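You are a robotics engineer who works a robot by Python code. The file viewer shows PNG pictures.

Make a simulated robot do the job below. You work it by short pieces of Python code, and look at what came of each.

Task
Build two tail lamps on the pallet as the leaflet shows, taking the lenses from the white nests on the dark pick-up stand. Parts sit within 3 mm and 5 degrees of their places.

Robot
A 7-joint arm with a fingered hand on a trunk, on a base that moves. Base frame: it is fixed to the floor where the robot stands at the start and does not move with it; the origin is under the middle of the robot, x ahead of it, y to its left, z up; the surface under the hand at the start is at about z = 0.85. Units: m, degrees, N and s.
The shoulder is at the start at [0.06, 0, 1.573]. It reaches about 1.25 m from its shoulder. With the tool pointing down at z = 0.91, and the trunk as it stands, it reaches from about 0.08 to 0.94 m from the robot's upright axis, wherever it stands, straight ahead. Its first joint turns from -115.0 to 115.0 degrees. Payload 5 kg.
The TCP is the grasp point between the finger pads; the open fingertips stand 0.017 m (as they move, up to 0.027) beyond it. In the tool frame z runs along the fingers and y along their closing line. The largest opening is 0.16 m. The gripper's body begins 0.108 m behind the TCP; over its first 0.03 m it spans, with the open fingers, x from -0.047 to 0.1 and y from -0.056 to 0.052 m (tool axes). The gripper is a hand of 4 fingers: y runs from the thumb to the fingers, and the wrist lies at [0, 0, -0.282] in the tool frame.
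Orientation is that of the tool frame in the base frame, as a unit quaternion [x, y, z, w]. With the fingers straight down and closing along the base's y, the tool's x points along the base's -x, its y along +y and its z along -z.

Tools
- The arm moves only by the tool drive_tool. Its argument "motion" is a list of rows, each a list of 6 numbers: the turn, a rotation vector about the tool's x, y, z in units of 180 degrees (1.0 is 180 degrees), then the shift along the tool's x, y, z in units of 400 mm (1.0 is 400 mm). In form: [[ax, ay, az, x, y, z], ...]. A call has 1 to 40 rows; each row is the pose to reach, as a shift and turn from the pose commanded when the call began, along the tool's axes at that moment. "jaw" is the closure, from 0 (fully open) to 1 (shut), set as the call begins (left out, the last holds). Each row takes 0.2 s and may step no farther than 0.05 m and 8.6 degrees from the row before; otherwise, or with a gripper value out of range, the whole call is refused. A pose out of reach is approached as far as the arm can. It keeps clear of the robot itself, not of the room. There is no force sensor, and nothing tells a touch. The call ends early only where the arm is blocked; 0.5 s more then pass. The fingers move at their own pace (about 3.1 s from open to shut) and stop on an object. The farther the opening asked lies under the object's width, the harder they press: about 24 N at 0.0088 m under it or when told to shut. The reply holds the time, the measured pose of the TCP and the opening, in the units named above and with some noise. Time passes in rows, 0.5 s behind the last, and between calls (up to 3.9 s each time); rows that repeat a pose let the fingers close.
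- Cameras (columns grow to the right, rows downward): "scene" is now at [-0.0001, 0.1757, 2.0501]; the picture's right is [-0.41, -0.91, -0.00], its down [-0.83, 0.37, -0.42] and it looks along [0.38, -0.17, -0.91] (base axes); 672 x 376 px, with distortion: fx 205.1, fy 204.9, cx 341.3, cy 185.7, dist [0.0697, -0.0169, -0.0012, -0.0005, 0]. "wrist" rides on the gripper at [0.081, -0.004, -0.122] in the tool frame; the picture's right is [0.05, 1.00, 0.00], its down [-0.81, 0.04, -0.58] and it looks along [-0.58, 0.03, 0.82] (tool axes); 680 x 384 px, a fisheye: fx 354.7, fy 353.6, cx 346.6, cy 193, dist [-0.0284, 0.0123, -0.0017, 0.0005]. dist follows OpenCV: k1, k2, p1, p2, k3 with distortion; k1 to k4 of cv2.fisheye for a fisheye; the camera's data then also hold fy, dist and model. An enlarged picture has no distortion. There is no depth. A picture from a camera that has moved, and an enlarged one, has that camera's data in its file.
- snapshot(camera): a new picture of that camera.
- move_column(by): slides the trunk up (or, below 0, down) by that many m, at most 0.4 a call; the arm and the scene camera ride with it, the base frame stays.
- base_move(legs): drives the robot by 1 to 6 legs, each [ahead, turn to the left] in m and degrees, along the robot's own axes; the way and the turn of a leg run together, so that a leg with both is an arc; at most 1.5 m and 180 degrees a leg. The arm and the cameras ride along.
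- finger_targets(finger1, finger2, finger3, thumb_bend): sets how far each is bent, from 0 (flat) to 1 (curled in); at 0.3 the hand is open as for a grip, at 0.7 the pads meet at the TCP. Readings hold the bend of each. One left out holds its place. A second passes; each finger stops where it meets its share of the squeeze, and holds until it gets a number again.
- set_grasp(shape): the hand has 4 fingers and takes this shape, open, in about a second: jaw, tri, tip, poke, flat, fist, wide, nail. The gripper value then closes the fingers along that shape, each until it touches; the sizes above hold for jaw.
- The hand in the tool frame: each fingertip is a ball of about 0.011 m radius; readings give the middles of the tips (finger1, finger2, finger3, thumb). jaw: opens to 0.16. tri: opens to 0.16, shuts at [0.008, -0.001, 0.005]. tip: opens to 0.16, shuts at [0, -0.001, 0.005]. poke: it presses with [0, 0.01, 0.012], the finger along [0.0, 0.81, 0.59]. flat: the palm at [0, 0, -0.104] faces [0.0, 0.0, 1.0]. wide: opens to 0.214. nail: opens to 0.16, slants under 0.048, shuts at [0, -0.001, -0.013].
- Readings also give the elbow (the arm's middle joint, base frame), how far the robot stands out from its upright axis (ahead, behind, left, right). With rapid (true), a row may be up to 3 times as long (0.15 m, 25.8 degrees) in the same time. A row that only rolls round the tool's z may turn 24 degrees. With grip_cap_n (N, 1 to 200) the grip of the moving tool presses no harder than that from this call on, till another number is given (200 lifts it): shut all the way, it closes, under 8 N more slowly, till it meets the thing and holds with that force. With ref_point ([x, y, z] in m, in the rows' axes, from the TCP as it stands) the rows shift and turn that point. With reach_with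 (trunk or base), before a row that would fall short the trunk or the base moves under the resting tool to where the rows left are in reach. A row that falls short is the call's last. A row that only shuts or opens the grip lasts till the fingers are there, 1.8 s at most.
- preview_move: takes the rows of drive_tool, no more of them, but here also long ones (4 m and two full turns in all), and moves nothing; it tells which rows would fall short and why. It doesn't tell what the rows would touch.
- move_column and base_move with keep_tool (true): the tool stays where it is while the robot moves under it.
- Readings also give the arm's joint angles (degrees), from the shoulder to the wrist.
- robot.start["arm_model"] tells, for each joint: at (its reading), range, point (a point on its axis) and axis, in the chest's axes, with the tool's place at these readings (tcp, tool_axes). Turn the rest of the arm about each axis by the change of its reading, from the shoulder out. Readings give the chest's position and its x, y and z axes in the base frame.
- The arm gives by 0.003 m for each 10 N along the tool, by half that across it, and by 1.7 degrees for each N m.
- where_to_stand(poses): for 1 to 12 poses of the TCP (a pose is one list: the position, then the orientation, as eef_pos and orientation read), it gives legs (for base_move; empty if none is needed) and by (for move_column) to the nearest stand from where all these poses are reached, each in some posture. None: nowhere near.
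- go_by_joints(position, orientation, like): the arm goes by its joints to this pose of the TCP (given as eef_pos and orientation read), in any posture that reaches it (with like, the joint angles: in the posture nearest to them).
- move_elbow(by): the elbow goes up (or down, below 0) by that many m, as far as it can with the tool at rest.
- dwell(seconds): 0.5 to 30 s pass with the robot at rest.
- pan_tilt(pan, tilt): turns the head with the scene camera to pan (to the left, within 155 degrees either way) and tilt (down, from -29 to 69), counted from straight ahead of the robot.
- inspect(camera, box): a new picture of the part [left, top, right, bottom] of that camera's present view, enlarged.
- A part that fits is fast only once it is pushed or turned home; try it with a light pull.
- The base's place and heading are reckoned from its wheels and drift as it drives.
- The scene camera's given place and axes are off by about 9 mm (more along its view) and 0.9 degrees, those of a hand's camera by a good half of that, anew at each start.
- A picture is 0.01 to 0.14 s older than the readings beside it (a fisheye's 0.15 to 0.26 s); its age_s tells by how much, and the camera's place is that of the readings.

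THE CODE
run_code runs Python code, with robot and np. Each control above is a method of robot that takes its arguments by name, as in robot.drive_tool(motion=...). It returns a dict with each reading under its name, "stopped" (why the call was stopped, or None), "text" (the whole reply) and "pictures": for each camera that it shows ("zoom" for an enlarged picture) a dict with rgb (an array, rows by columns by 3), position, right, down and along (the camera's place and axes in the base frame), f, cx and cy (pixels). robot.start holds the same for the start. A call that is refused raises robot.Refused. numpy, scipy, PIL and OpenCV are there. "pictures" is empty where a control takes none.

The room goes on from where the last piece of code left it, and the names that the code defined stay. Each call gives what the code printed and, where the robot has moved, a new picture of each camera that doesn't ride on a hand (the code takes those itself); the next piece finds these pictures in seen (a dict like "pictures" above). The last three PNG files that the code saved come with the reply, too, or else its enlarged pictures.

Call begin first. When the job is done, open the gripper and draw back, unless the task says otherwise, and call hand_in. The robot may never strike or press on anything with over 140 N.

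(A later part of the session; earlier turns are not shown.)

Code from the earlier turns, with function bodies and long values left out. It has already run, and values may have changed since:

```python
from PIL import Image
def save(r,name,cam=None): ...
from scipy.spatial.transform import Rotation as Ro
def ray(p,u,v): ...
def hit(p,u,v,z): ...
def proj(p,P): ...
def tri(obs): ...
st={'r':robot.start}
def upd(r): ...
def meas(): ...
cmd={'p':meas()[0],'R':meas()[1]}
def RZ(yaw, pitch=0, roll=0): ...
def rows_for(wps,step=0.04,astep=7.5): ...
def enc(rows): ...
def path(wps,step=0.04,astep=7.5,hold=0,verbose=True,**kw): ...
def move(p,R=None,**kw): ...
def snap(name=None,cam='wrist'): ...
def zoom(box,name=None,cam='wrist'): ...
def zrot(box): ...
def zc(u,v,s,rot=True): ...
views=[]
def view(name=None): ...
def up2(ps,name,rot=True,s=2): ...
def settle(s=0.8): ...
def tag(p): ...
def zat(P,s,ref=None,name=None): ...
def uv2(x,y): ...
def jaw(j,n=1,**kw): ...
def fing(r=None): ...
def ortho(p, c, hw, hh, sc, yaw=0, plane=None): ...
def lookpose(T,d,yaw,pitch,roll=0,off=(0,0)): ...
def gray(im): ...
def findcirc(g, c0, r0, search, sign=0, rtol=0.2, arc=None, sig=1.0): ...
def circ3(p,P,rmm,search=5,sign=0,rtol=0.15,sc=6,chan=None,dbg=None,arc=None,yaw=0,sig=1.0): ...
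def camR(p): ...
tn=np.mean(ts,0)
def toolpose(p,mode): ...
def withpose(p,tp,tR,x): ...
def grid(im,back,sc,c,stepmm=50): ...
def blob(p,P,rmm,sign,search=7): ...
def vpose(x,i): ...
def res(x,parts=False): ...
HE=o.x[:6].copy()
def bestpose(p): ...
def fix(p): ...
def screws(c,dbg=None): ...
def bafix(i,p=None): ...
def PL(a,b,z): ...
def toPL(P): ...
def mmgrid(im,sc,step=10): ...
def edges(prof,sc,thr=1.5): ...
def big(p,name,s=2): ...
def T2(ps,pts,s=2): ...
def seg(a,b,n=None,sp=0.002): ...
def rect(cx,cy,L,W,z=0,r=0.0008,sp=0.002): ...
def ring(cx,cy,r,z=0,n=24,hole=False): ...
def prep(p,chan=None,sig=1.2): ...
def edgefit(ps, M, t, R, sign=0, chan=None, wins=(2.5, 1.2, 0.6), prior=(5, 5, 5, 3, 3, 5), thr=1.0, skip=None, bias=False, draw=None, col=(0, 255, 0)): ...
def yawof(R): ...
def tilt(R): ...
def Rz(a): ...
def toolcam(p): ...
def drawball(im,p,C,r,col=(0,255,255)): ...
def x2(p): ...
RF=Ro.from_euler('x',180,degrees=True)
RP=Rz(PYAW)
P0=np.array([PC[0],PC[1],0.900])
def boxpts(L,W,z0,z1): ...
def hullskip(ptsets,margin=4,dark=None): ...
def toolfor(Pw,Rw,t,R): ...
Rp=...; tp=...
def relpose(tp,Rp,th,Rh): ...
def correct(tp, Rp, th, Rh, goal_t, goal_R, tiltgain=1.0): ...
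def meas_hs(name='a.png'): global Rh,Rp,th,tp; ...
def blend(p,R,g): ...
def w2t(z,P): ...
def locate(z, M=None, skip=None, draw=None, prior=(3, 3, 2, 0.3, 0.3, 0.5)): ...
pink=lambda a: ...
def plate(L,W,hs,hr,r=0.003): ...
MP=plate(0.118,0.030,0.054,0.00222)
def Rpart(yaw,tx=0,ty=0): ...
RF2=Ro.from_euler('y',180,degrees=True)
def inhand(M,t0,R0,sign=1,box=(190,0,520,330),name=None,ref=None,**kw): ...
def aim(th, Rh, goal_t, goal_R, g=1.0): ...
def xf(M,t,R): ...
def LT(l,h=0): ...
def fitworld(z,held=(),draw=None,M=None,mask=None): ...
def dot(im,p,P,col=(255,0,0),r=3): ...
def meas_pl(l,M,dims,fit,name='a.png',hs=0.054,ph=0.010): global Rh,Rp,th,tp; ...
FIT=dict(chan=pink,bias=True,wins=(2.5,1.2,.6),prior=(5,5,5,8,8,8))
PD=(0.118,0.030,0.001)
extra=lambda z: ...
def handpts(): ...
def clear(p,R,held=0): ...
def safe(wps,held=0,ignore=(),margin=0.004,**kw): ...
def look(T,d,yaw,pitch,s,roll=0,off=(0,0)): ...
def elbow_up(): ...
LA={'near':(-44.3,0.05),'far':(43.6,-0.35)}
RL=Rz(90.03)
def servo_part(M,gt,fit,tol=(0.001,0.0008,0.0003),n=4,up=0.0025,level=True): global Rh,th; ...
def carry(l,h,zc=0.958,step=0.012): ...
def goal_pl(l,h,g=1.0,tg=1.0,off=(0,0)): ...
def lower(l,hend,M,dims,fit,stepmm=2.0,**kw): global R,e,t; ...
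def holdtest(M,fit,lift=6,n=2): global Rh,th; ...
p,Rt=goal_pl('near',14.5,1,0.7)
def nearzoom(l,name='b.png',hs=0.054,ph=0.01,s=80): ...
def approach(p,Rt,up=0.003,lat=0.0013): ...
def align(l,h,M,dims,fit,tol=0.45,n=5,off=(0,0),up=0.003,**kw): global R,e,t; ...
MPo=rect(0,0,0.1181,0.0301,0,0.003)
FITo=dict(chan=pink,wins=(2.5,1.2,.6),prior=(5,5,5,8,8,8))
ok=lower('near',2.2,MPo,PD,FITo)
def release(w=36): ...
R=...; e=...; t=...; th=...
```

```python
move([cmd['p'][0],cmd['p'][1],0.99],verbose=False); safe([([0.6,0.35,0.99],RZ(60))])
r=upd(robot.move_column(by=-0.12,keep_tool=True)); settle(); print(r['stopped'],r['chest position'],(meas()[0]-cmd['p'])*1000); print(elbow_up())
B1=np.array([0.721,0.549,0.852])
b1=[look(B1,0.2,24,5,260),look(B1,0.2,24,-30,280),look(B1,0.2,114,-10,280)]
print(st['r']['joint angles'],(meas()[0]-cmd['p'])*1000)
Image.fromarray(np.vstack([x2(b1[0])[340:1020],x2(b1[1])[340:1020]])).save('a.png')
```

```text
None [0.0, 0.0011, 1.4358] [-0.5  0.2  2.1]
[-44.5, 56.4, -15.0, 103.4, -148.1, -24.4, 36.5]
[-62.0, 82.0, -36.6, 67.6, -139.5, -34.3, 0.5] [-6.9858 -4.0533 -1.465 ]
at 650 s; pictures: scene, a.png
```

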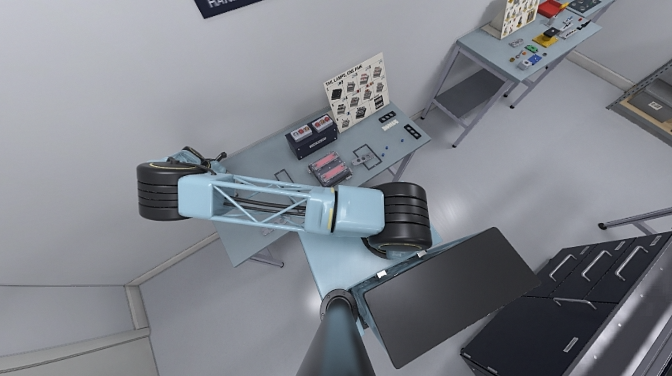

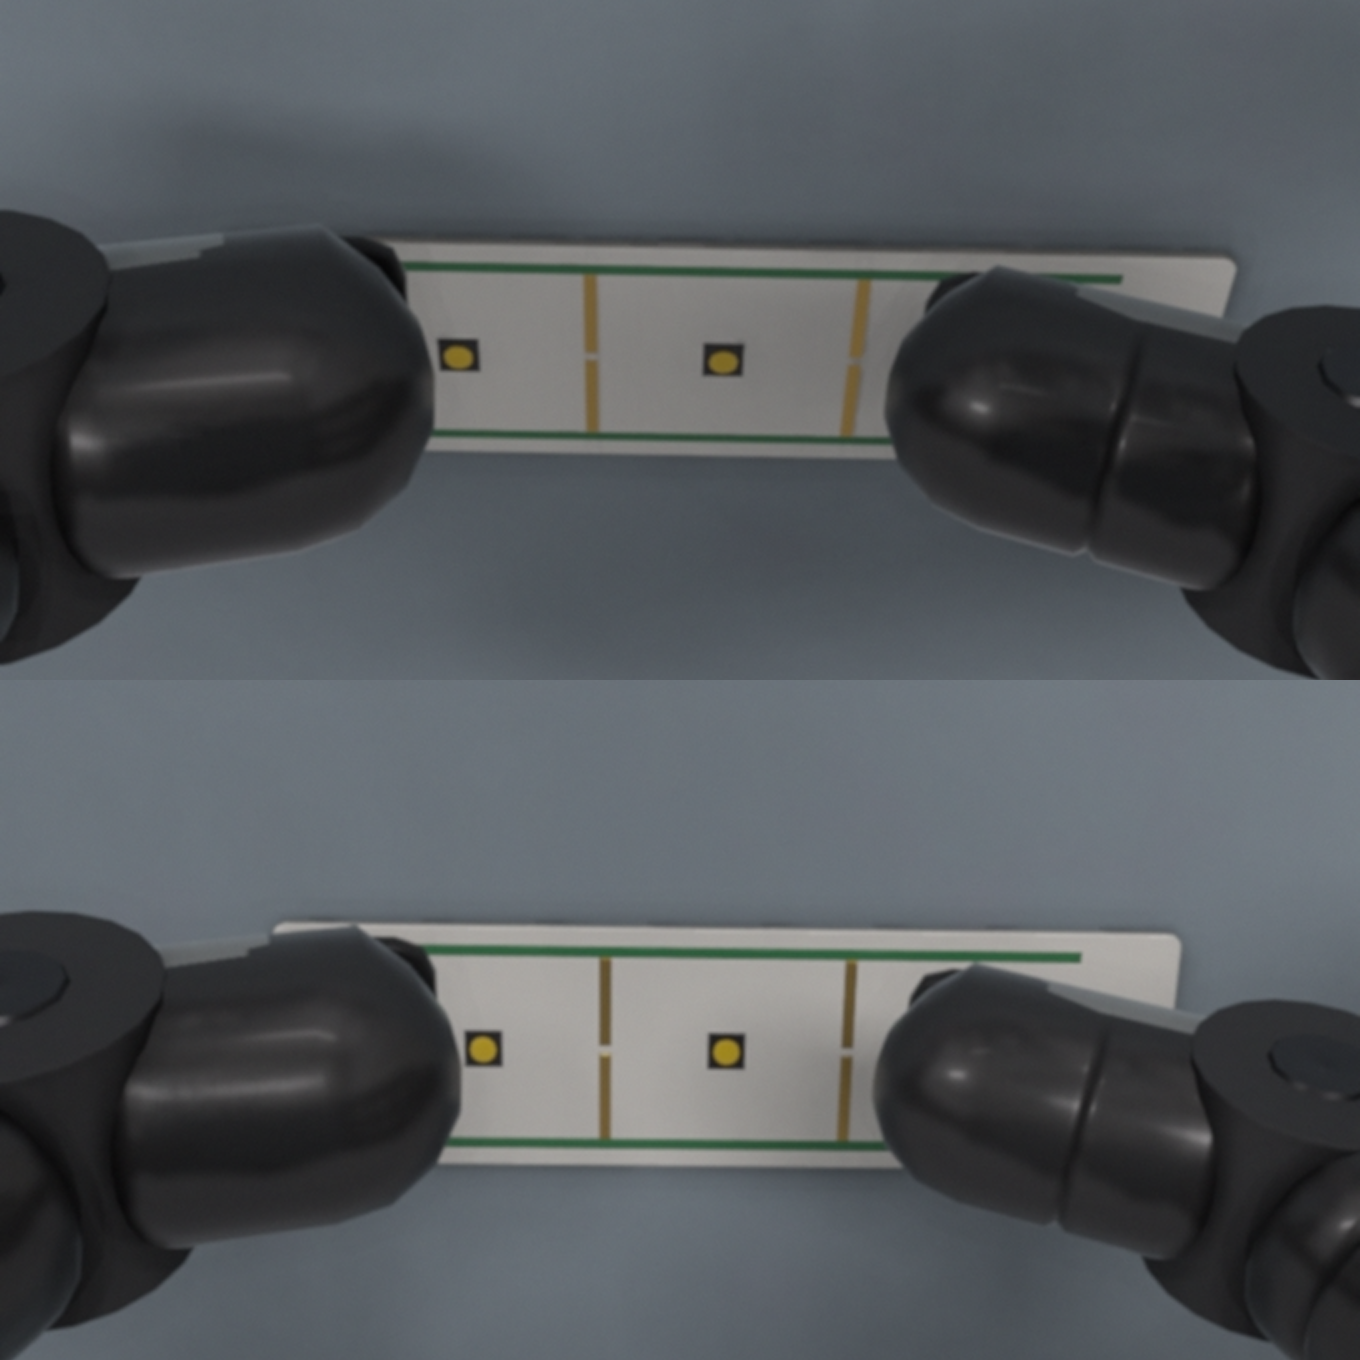

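```python
for p in b1: print(((p['tcp']-p['cp'])*1000).round(1),np.degrees((toolpose(p,'meas')[1]*p['cR'].inv()).as_rotvec()).round(2),p['cp'])
print(st['r']['text'])
big(b1[2],'a.png')
```

```text
[ 0.1 -1.2  2.7] [ 0.12  0.02 -0.43] [0.6872 0.5318 0.8901]
[-8.3 -3.5 -2.1] [  4.72 -10.64  -0.39] [0.7134 0.5434 0.9049]
[-7.  -4.1 -1.5] [  4.62 -10.91  -0.45] [0.7337 0.5254 0.8986]
time_s: 650.0
eef_pos: [0.7267, 0.5213, 0.8971]
orientation: [0.826, -0.548, 0.127, -0.039]
width: 0.0363
shape: nail
bend: [0.03, 0.65, 0.02, 0.51]
fingertips: [[0.0307, 0.1215, -0.0122], [-0.0007, 0.0289, -0.0126], [-0.0301, 0.122, -0.0128], [0.0001, -0.0313, -0.0134]]
joint angles: [-62.0, 82.0, -36.6, 67.6, -139.5, -34.3, 0.5]
elbow: [0.3161, 0.4268, 1.4629]
trunk travel left (down, up): [-0.786, 0.204]
robot x, y, heading: [-0.0027, -0.0014, -0.2]
stands out: [0.801, 0.31, 0.605, 0.35]
chest position: [0.0004, -0.0002, 1.4306]
chest axes: [[1.0, 0.0, -0.0001], [0.0, 1.0, -0.0004], [0.0001, 0.0004, 1.0]]
head pan, tilt: [-24.3, 65.3]
at 650 s; pictures: a.png
```

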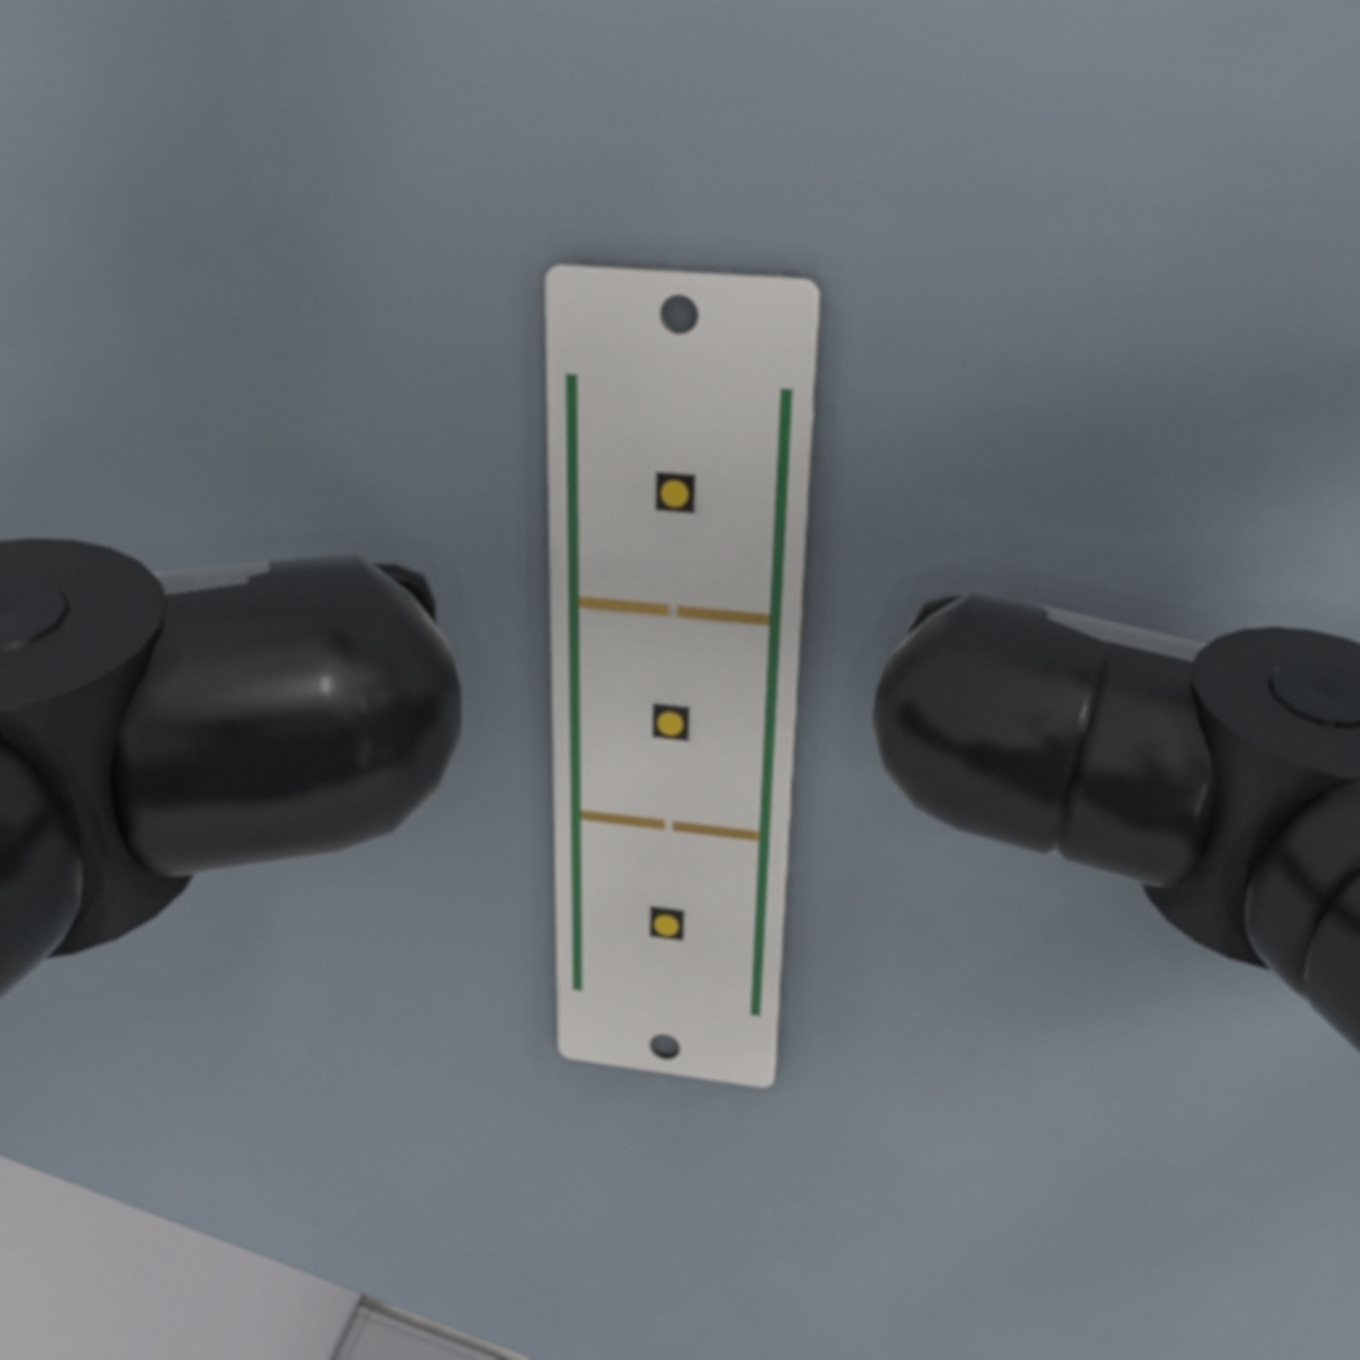

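```python
import inspect as _i
print(HE,tn,RF.as_matrix(),RF2.as_matrix(),RL.as_matrix(),RP.as_matrix(),P0,LA)
print(robot.start.keys())
```

```text
[-0.      0.0016  0.0007  0.0056 -0.0036  0.0033] [ 0.0814 -0.0045 -0.1217] [[ 1.  0.  0.]
 [ 0. -1. -0.]
 [ 0.  0. -1.]] [[-1.  0.  0.]
 [ 0.  1.  0.]
 [-0.  0. -1.]] [[-0.0005 -1.      0.    ]
 [ 1.     -0.0005  0.    ]
 [ 0.      0.      1.    ]] [[ 0.9832 -0.1827  0.    ]
 [ 0.1827  0.9832  0.    ]
 [ 0.      0.      1.    ]] [ 0.5446 -0.0066  0.9   ] {'near': (-44.3, 0.05), 'far': (43.6, 0.0)}
dict_keys(['stopped', 'text', 'time_s', 'eef_pos', 'orientation', 'width', 'shape', 'bend', 'fingertips', 'joint angles', 'elbow', 'trunk travel left (down, up)', 'robot x, y, heading', 'stands out', 'chest position', 'chest axes', 'head pan, tilt', 'pictures', 'arm_model'])
at 650 s; pictures: none, as the robot has not moved
```

```python
def resync(n=6):
    P=[];Rs=[]
    for i in range(n):
        p=snap(); a,R=toolpose(p,'meas'); P.append(a); Rs.append(R)
    upd(robot.dwell(seconds=0.5)); P.append(meas()[0])
    cmd['p']=np.mean(P,0); cmd['R']=Ro.concatenate(Rs).mean(); print('resync',cmd['p'],np.std(P,0),cmd['R'].as_quat())
def path(wps,step=0.04,astep=7.5,hold=0,verbose=True,**kw):
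    rows=rows_for(wps,step,astep); rows+= [rows[-1]]*hold
    while rows:
        ch,rows=rows[:40],rows[40:]
        r=upd(robot.drive_tool(motion=enc(ch),**kw))
        cmd['p'],cmd['R']=ch[-1]
        pm,Rm=meas()
        if not r['text'].startswith('time_s'): print('TEXT',r['text'][:300])
        if r['stopped'] or np.linalg.norm(pm-cmd['p'])>0.006 or np.degrees((Rm*cmd['R'].inv()).magnitude())>2.5:
            print('STOPPED/SHORT',r['stopped'],r['text'][:400],'err',(pm-cmd['p'])*1000,np.degrees((Rm*cmd['R'].inv()).as_rotvec())); settle(0.6); resync(); raise RuntimeError('short row')
    if verbose: print('t',r['time_s'],'pos',pm,'err mm',((pm-cmd['p'])*1000).round(1),'rot err',np.degrees((Rm*cmd['R'].inv()).as_rotvec()).round(2),'w',r['width'])
    return r
def preview(wps,step=0.04,astep=7.5):
    r=robot.preview_move(motion=enc([(np.array(p,float),R) for p,R in wps])); return r['text']
resync()
move(cmd['p']+[-0.01,-0.01,0.06])
print(preview([([0.66,0.48,0.98],RZ(114))]))
```

```text
resync [0.7255 0.5211 0.8962] [0.0005 0.     0.0003] [ 0.8255 -0.5484  0.1275 -0.0383]
t 651.3 pos [0.7142 0.5123 0.9567] err mm [-1.3  1.2  0.5] rot err [ 0.18 -0.05  0.1 ] w 0.0363
every row is in reach
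fingertips at the last pose, as now bent (base frame): [[0.562, 0.404, 0.993], [0.635, 0.469, 0.993], [0.537, 0.458, 0.994], [0.689, 0.494, 0.995]]
at 651 s; pictures: scene
```

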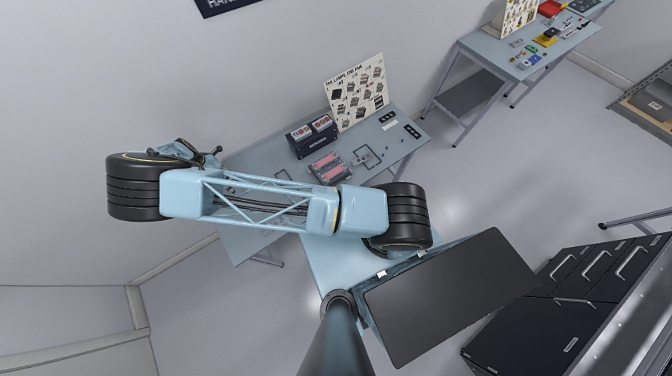

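```python
obs=[]
def rec(n=3):
    settle(0.7)
    for i in range(n):
        p=snap(); a,R=toolpose(p,'meas'); obs.append((cmd['p'].copy(),cmd['R'],a,R))
    print(cmd['p'].round(3),((a-cmd['p'])*1000).round(1),((meas()[0]-cmd['p'])*1000).round(1),np.degrees((R*cmd['R'].inv()).as_rotvec()).round(2),st['r']['joint angles'])
safe([([0.66,0.48,0.99],RZ(114))]); rec()
safe([([0.55,0.30,1.02],RZ(100))]); rec()
safe([([0.52,0.0,1.03],RZ(100))]); rec()
safe([([0.50,0.30,0.99],RZ(100))]); rec()
safe([([0.66,0.50,0.97],RZ(114))]); rec()
```

```text
[0.66 0.48 0.99] [-0.5 -0.9  3.2] [ 0.8 -0.5  1.6] [ 0.24 -0.27  0.17] [-56.5, 66.5, -28.6, 81.9, -138.9, -41.9, -12.9]
[0.55 0.3  1.02] [0.6 0.4 1.6] [1.2 0.9 1.6] [-0.2  -0.18  0.35] [-52.2, 51.6, -25.0, 115.0, -128.6, -24.8, -22.9]
[0.52 0.   1.03] [ 2.8 -1.6  1.3] [ 2.4 -1.2  0.1] [-0.13 -0.21  0.28] [-9.8, 43.7, -10.9, 131.2, -126.4, -9.1, -61.7]
[0.5  0.3  0.99] [ 2.5 -0.5  1.3] [ 0.2 -0.5  0.6] [-0.01 -0.16  0.11] [-50.3, 51.9, -18.6, 120.1, -122.2, -17.1, -28.1]
[0.66 0.5  0.97] [0.2 1.4 0.4] [0.4 1.9 1.1] [-0.17 -0.2   0.18] [-58.3, 70.1, -30.6, 77.9, -136.5, -43.6, -11.5]
at 665 s; pictures: scene
```

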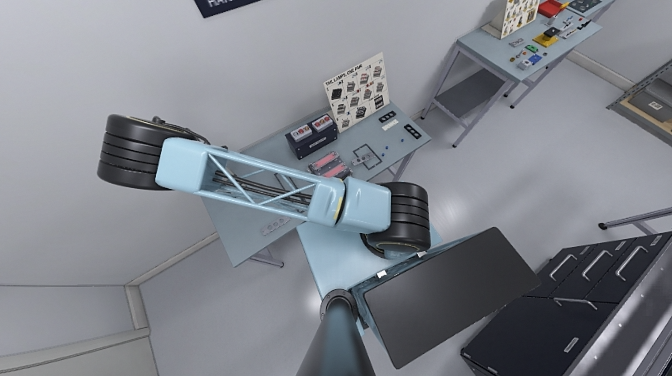

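```python
dR=Ro.concatenate([R*cR.inv() for cp,cR,a,R in obs]).mean()
c0=np.mean([o[0] for o in obs],0)
dt=np.mean([a-(dR.apply(cp-c0)+c0) for cp,cR,a,R in obs],0)
print(np.degrees(dR.as_rotvec()),dt*1000)
print([((a-(dR.apply(cp-c0)+c0+dt))*1000).round(1).tolist() for cp,cR,a,R in obs[::3]])
cmd['p']=dR.apply(cmd['p']-c0)+c0+dt; cmd['R']=dR*cmd['R']
print(B1)
B1=np.array([0.721,0.549,0.852])
for pit in (0,-15,20):
    p,R=lookpose(B1,0.2,114,pit); print(pit,p,preview([(p,R)])[:100])
```

```text
[-0.0564 -0.2028  0.2194] [ 1.1072 -0.2356  1.5666]
[[-1.0, -0.9, 1.5], [-0.5, 0.7, 0.1], [0.6, -1.2, -0.4], [1.3, 0.1, -0.0], [-0.3, 1.3, -1.3]]
[0.721 0.549 0.852]
0 [0.7368 0.5183 0.8932] every row is in reach
fingertips at the last pose, as now bent (base frame): [[0.638, 0.442, 0.905],
-15 [0.732  0.5292 0.9007] every row is in reach
fingertips at the last pose, as now bent (base frame): [[0.632, 0.457, 0.92], 
20 [0.7417 0.5074 0.8789] every row is in reach
fingertips at the last pose, as now bent (base frame): [[0.644, 0.429, 0.879],
at 665 s; pictures: scene
```

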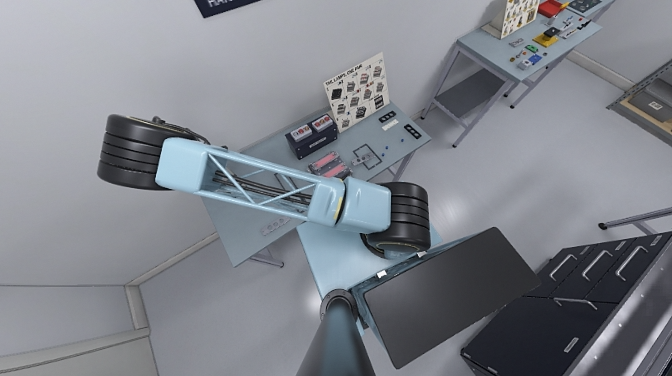

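```python
safe([([0.721,0.549,0.90],RZ(114))]); settle(0.8)
print(st['r']['joint angles'])
w=view(); z=fix(tag(zoom((190,0,520,330)))); big(w,'a.png'); big(z,'b.png')
im,back=ortho(z,B1,30,75,5,114); Image.fromarray(mmgrid(im,5)).save('c.png')
```

```text
[-53.7, 84.4, -32.4, 53.8, -137.0, -51.9, -3.9]
at 667 s; pictures: scene, a.png, b.png, c.png
```

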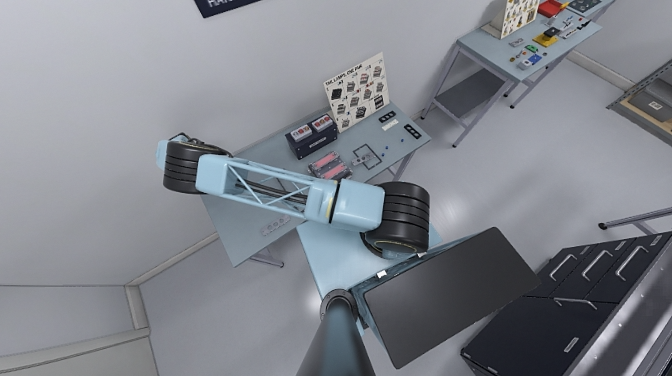

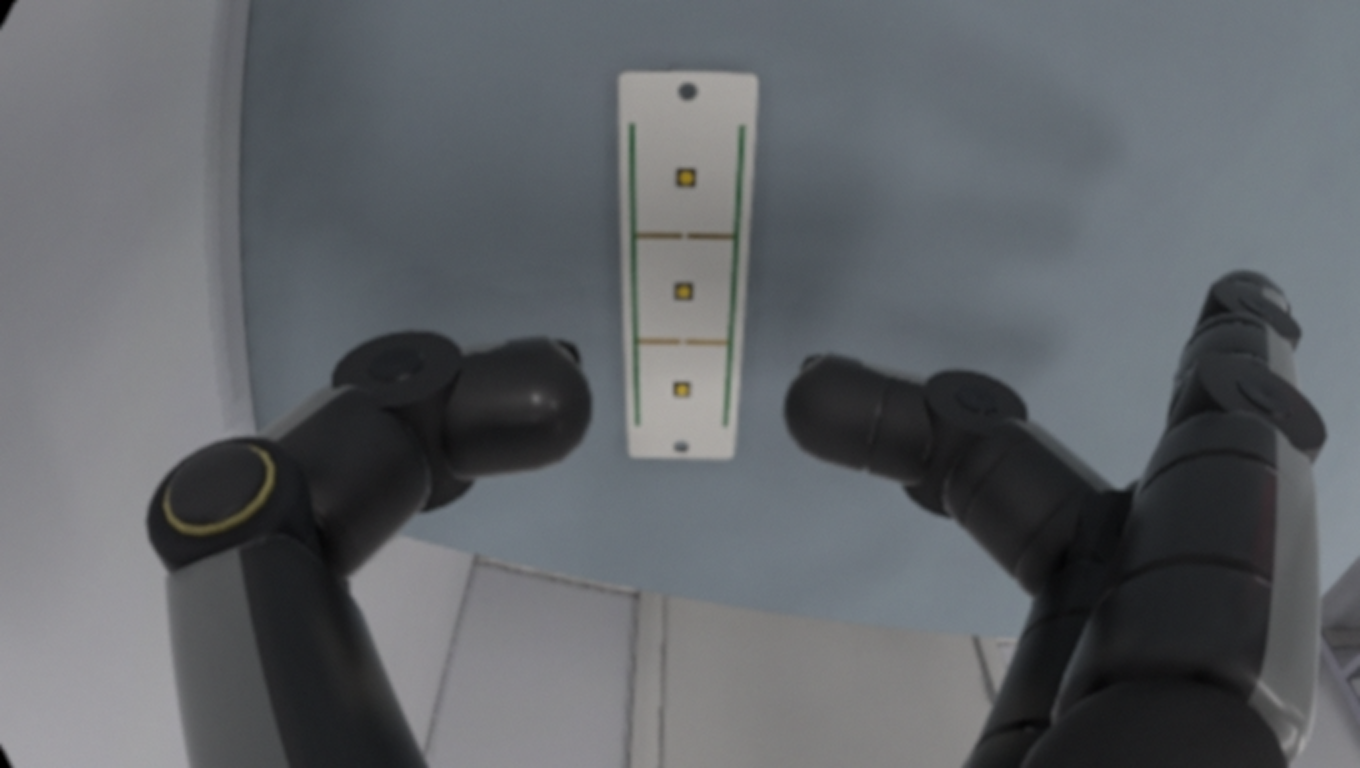

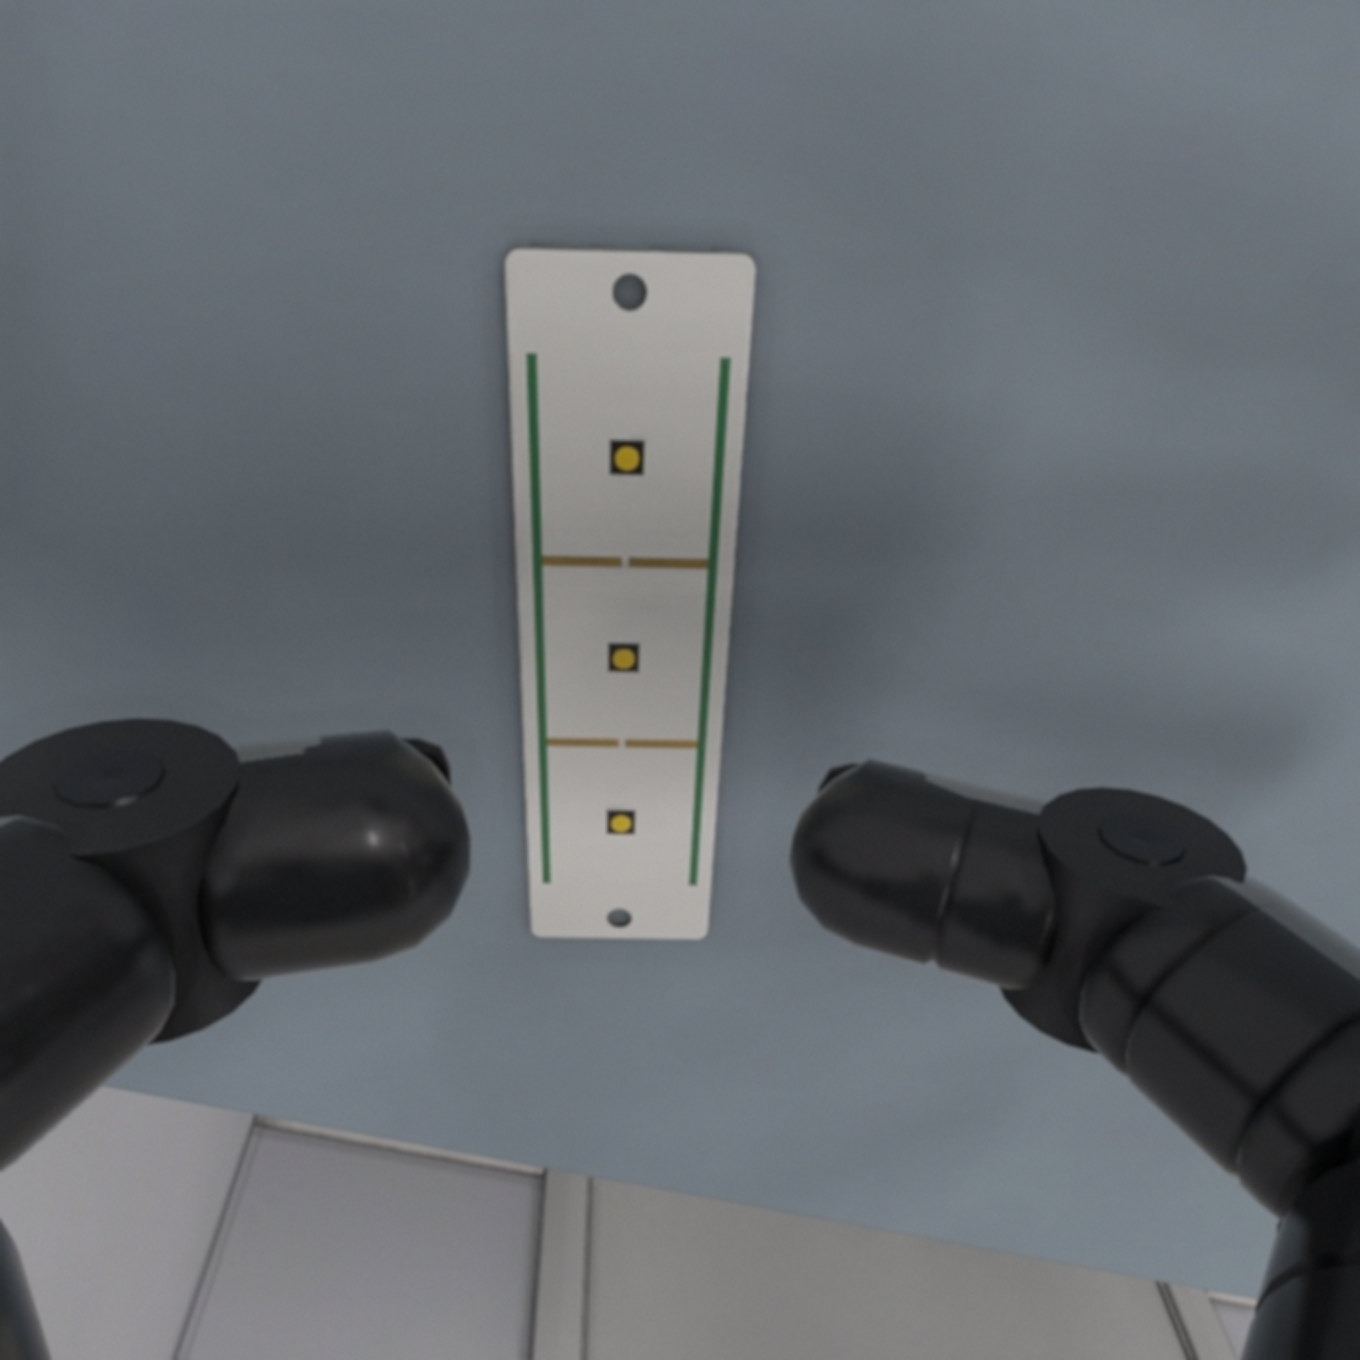

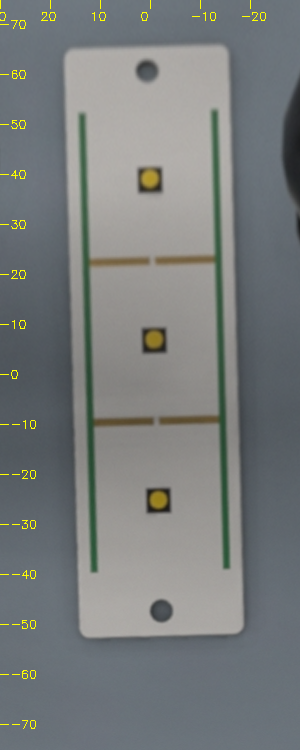

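```python
FITB=dict(wins=(2.5,1.2,0.6),prior=(5,5,5,8,8,8),bias=True)
best=[]
t0=back(153.5,341)
for L in (0.117,0.118,0.119):
  for W in (0.032,0.0325,0.033,0.0335):
    M=plate(L,W,0.054,0.00225,0.002)
    t,R,info=edgefit([z],M,t0,Rpart(115.5),1,**FITB); print(L,W,t.round(4),round(yawof(R),2),tilt(R),info)
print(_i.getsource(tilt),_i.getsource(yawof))
```

```text
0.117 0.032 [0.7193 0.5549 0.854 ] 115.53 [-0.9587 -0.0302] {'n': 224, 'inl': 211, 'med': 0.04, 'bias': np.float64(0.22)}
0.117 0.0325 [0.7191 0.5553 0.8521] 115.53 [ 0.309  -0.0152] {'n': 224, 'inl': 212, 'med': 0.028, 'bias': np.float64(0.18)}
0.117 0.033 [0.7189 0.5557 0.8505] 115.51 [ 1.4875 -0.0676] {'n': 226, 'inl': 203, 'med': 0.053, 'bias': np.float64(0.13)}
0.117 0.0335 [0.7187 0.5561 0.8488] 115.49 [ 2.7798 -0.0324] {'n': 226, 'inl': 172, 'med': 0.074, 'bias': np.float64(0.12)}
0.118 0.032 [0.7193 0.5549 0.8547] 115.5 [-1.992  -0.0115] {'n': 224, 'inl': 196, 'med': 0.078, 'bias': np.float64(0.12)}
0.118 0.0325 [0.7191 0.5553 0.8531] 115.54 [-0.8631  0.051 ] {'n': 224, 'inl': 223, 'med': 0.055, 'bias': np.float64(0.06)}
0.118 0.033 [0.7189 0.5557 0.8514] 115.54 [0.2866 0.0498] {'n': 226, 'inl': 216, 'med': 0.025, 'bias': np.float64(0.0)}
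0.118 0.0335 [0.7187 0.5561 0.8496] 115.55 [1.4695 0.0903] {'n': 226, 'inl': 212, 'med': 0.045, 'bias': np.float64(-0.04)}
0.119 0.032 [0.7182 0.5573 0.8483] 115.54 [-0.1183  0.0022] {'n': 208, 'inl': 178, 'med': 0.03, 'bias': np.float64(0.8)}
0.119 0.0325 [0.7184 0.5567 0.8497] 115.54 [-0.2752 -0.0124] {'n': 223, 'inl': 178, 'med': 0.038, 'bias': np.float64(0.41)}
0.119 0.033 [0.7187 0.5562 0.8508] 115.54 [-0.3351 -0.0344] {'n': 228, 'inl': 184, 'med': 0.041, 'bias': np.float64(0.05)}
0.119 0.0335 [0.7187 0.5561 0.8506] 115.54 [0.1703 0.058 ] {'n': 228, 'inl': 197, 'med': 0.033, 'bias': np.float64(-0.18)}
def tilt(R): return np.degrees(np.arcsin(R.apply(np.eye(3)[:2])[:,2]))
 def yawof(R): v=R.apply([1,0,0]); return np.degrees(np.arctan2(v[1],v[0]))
at 667 s; pictures: none, as the robot has not moved
```

```python
MB=plate(0.118,0.033,0.054,0.00225,0.002); MBo=rect(0,0,0.118,0.033,0,0.002); BD=(0.118,0.033,0.0016)
FITBo=dict(wins=(2.5,1.2,0.6),prior=(5,5,5,8,8,8))
t,R,info=edgefit([z],MB,t0,Rpart(115.5),1,**FITB); print(t)
jaw(1-43/160,2,grip_cap_n=5); settle(0.5); fing()
safe([([t[0],t[1],0.868],RZ(yawof(R)))],step=0.015); settle(0.8)
th,Rh,z,im=inhand(MB,np.array([0,0,0.0166]),RF2,name='a.png',**FITB)
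z,im=servo_part(MB,np.array([0,-0.001,0.004]),FITB,tol=(0.001,0.0008,0.0006),n=3); fing(); print(cmd['p'])
Image.fromarray(im).save('a.png')
```

```text
[0.7189 0.5557 0.8514]
668.4 nail w 0.04 bend [0.03, 0.64, 0.02, 0.5] tips [[30.7, 121.5, -12.2], [0.0, 32.0, -11.4], [-30.1, 122.0, -12.8], [-0.3, -34.6, -14.0]]
in tool mm [ 1.38  0.34 15.74] rot [0.03 0.1  0.05] {'n': 226, 'inl': 222, 'med': 0.019, 'bias': np.float64(-0.01)}
in tool mm [-0.16 -0.31  5.4 ] rot [-0.01  0.12  0.05] {'n': 226, 'inl': 219, 'med': 0.018, 'bias': np.float64(-0.01)}
in tool mm [-0.55 -1.02  3.78] rot [0.03 0.11 0.04] {'n': 226, 'inl': 220, 'med': 0.018, 'bias': np.float64(-0.01)}
673.2 nail w 0.04 bend [0.03, 0.64, 0.02, 0.5] tips [[30.7, 121.5, -12.2], [0.0, 32.0, -11.4], [-30.1, 122.0, -12.8], [-0.3, -34.6, -14.0]]
[0.7177 0.5538 0.8551]
at 673 s; pictures: scene, a.png
```

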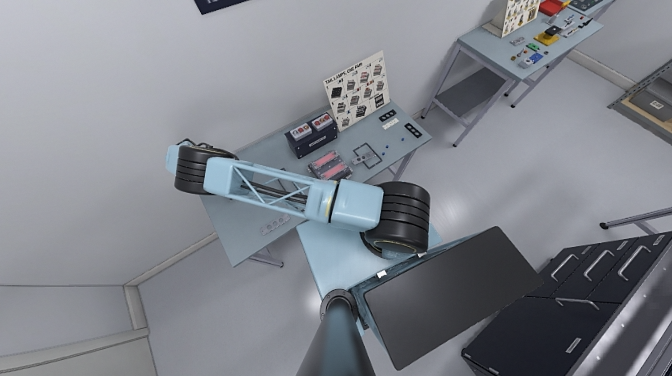

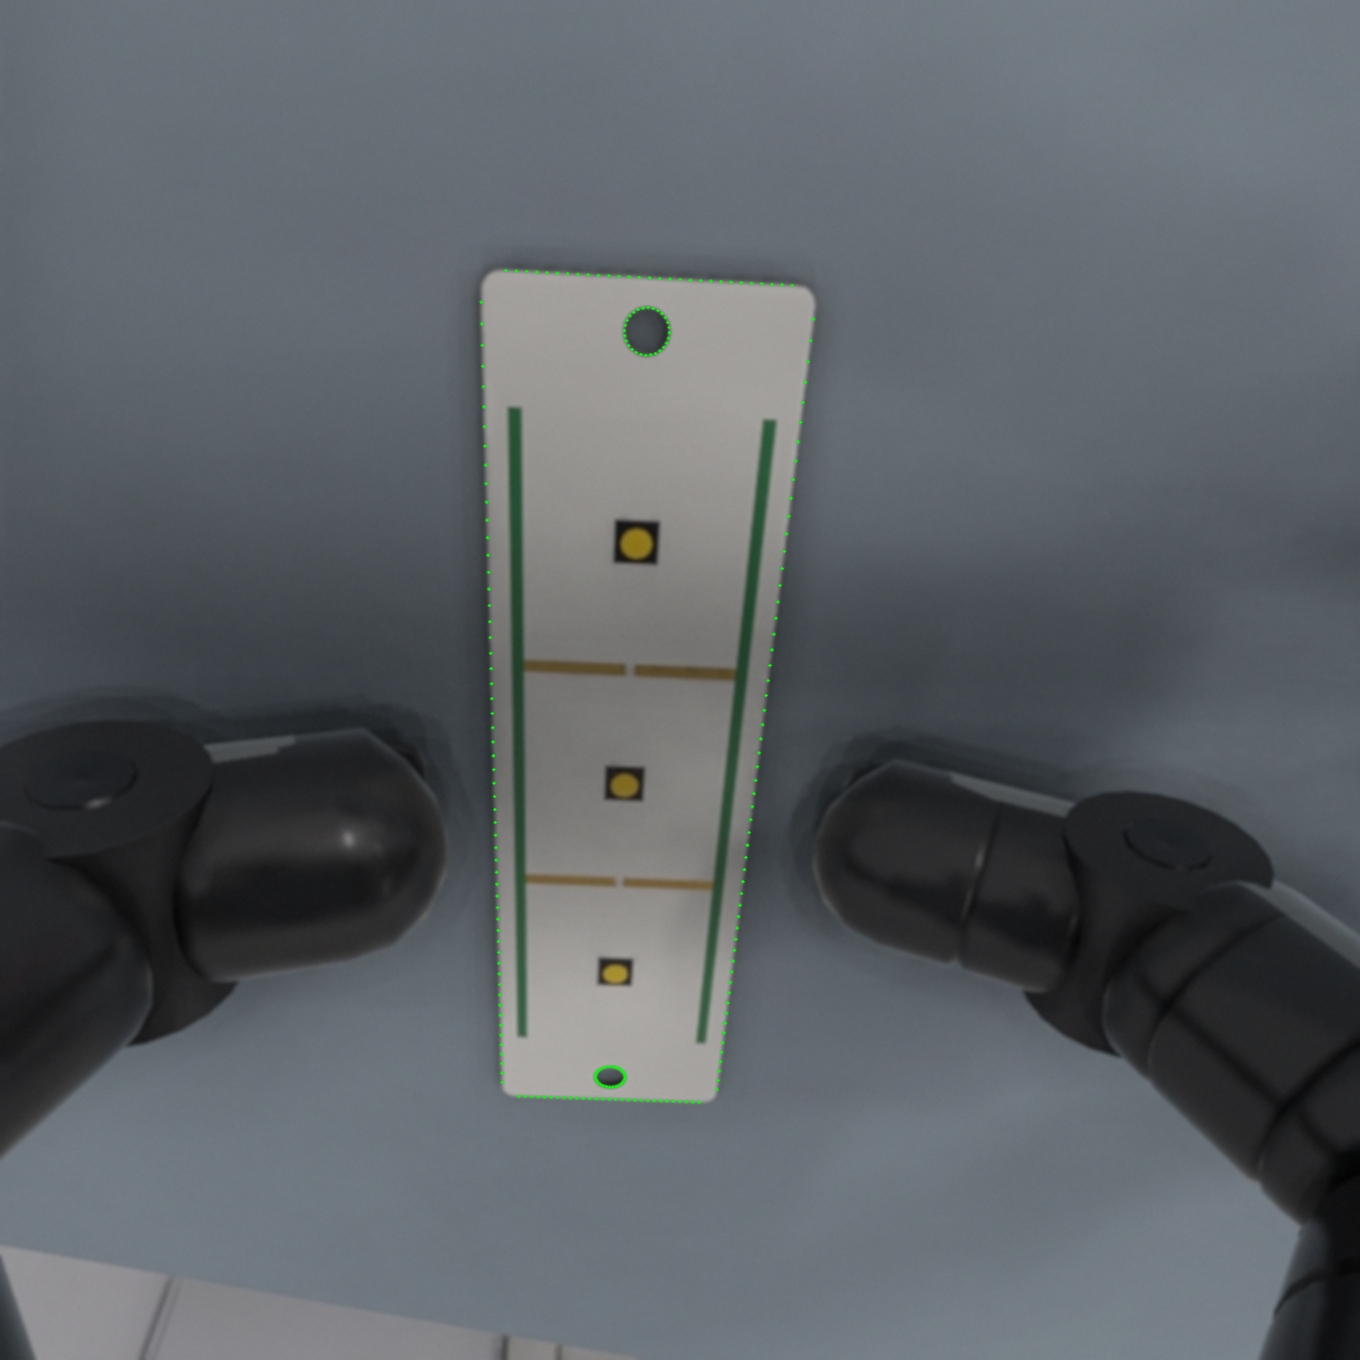

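```python
for d in (3,2,1.5,1.3):
    move(cmd['p']-[0,0,d/1000],verbose=False); settle(0.6); fing()
    th,Rh,z,im=inhand(MB,th-[0,0,d/1000],Rh,name='a.png',**FITB); print(cmd['p'])
    if th[2]<-0.003: break
```

```text
674.4 nail w 0.04 bend [0.03, 0.64, 0.02, 0.5] tips [[30.7, 121.5, -12.2], [0.0, 32.0, -11.4], [-30.1, 122.0, -12.8], [-0.3, -34.6, -14.0]]
in tool mm [-0.3  -0.88  1.47] rot [0.02 0.11 0.04] {'n': 226, 'inl': 217, 'med': 0.018, 'bias': np.float64(-0.01)}
[0.7177 0.5538 0.8521]
675.4 nail w 0.04 bend [0.03, 0.64, 0.02, 0.5] tips [[30.7, 121.5, -12.2], [0.0, 32.0, -11.4], [-30.1, 122.0, -12.8], [-0.3, -34.6, -14.0]]
in tool mm [-0.67 -1.43 -0.94] rot [0.03 0.11 0.04] {'n': 226, 'inl': 220, 'med': 0.019, 'bias': np.float64(-0.01)}
[0.7177 0.5538 0.8501]
676.5 nail w 0.0419 bend [0.03, 0.64, 0.02, 0.5] tips [[30.7, 121.5, -12.2], [-0.4, 31.8, -11.9], [-30.1, 122.0, -12.8], [-0.3, -34.6, -14.0]]
in tool mm [-0.37 -1.29 -1.79] rot [0.13 0.1  0.03] {'n': 226, 'inl': 219, 'med': 0.02, 'bias': np.float64(-0.01)}
[0.7177 0.5538 0.8486]
677.6 nail w 0.0418 bend [0.03, 0.64, 0.02, 0.5] tips [[30.7, 121.5, -12.2], [-0.4, 31.8, -11.9], [-30.1, 122.0, -12.8], [-0.3, -34.6, -14.0]]
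in tool mm [-0.67 -1.43 -2.33] rot [0.11 0.09 0.04] {'n': 226, 'inl': 222, 'med': 0.018, 'bias': np.float64(-0.01)}
[0.7177 0.5538 0.8473]
at 678 s; pictures: scene, a.png
```

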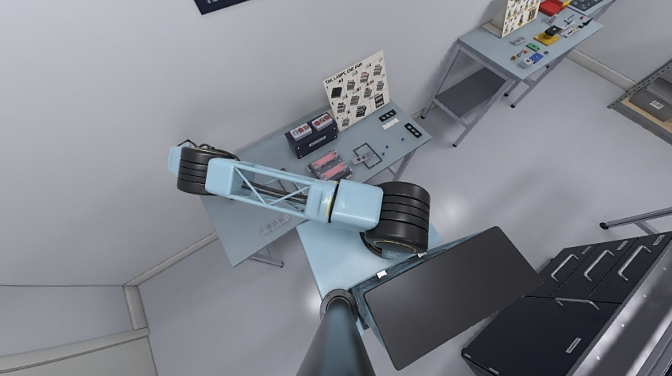

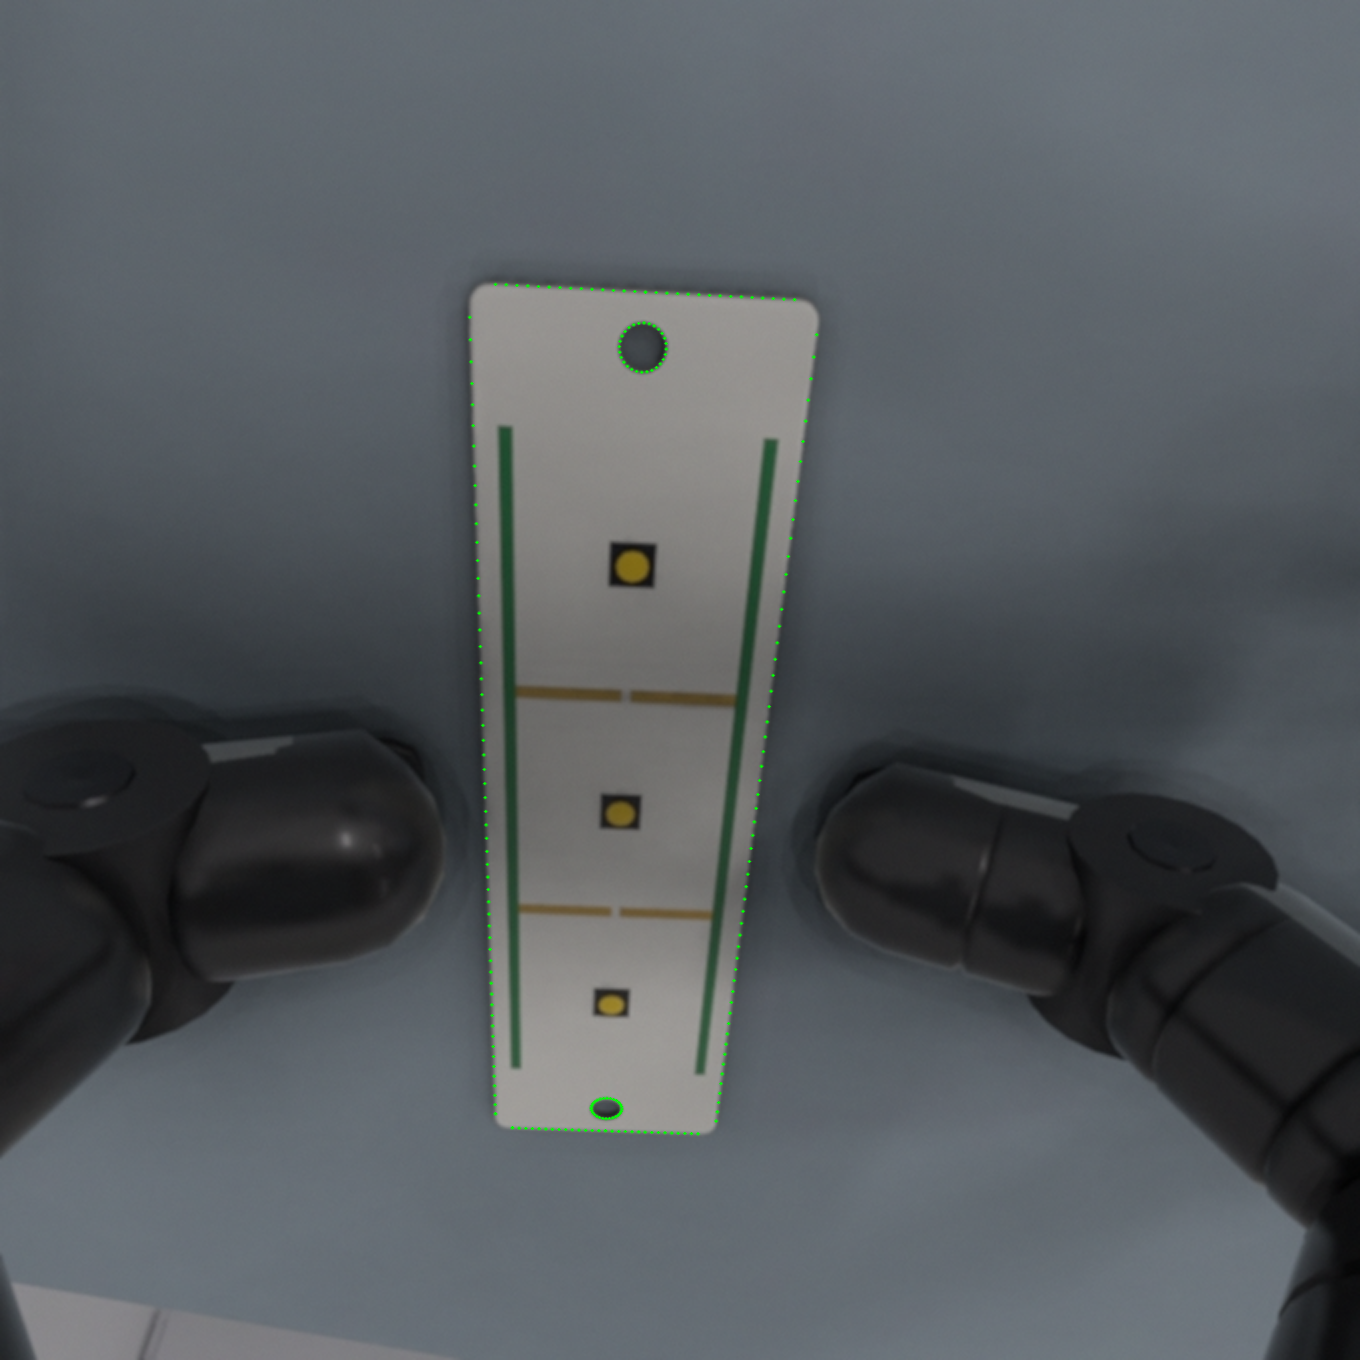

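```python
move(cmd['p']-[0,0,0.0013],verbose=False); settle(0.6); fing()
th,Rh,z,im=inhand(MB,th,Rh,**FITB)
jaw(1,3,grip_cap_n=5); fing(); settle(1.0); fing()
th,Rh,z,im=inhand(MB,th,Rh,name='a.png',**FITB)
```

```text
678.6 nail w 0.0424 bend [0.03, 0.64, 0.02, 0.5] tips [[30.7, 121.5, -12.2], [-0.4, 31.8, -11.9], [-30.1, 122.0, -12.8], [0.6, -34.3, -14.1]]
in tool mm [-0.61 -1.11 -2.11] rot [0.05 0.11 0.07] {'n': 226, 'inl': 221, 'med': 0.018, 'bias': np.float64(-0.02)}
679.7 nail w 0.0266 bend [0.02, 0.7, 0.03, 0.54] tips [[29.9, 125.1, -14.8], [0.5, 22.5, -12.4], [-29.3, 121.1, -11.8], [-0.5, -27.2, -12.8]]
680.7 nail w 0.024 bend [0.09, 0.7, 0.08, 0.53] tips [[29.8, 115.9, -7.7], [-0.1, 21.2, -11.3], [-29.3, 116.2, -8.0], [-0.5, -27.2, -12.8]]
in tool mm [-0.16 -1.65 -2.42] rot [0.21 0.1  0.04] {'n': 214, 'inl': 201, 'med': 0.02, 'bias': np.float64(0.01)}
at 681 s; pictures: scene, a.png
```

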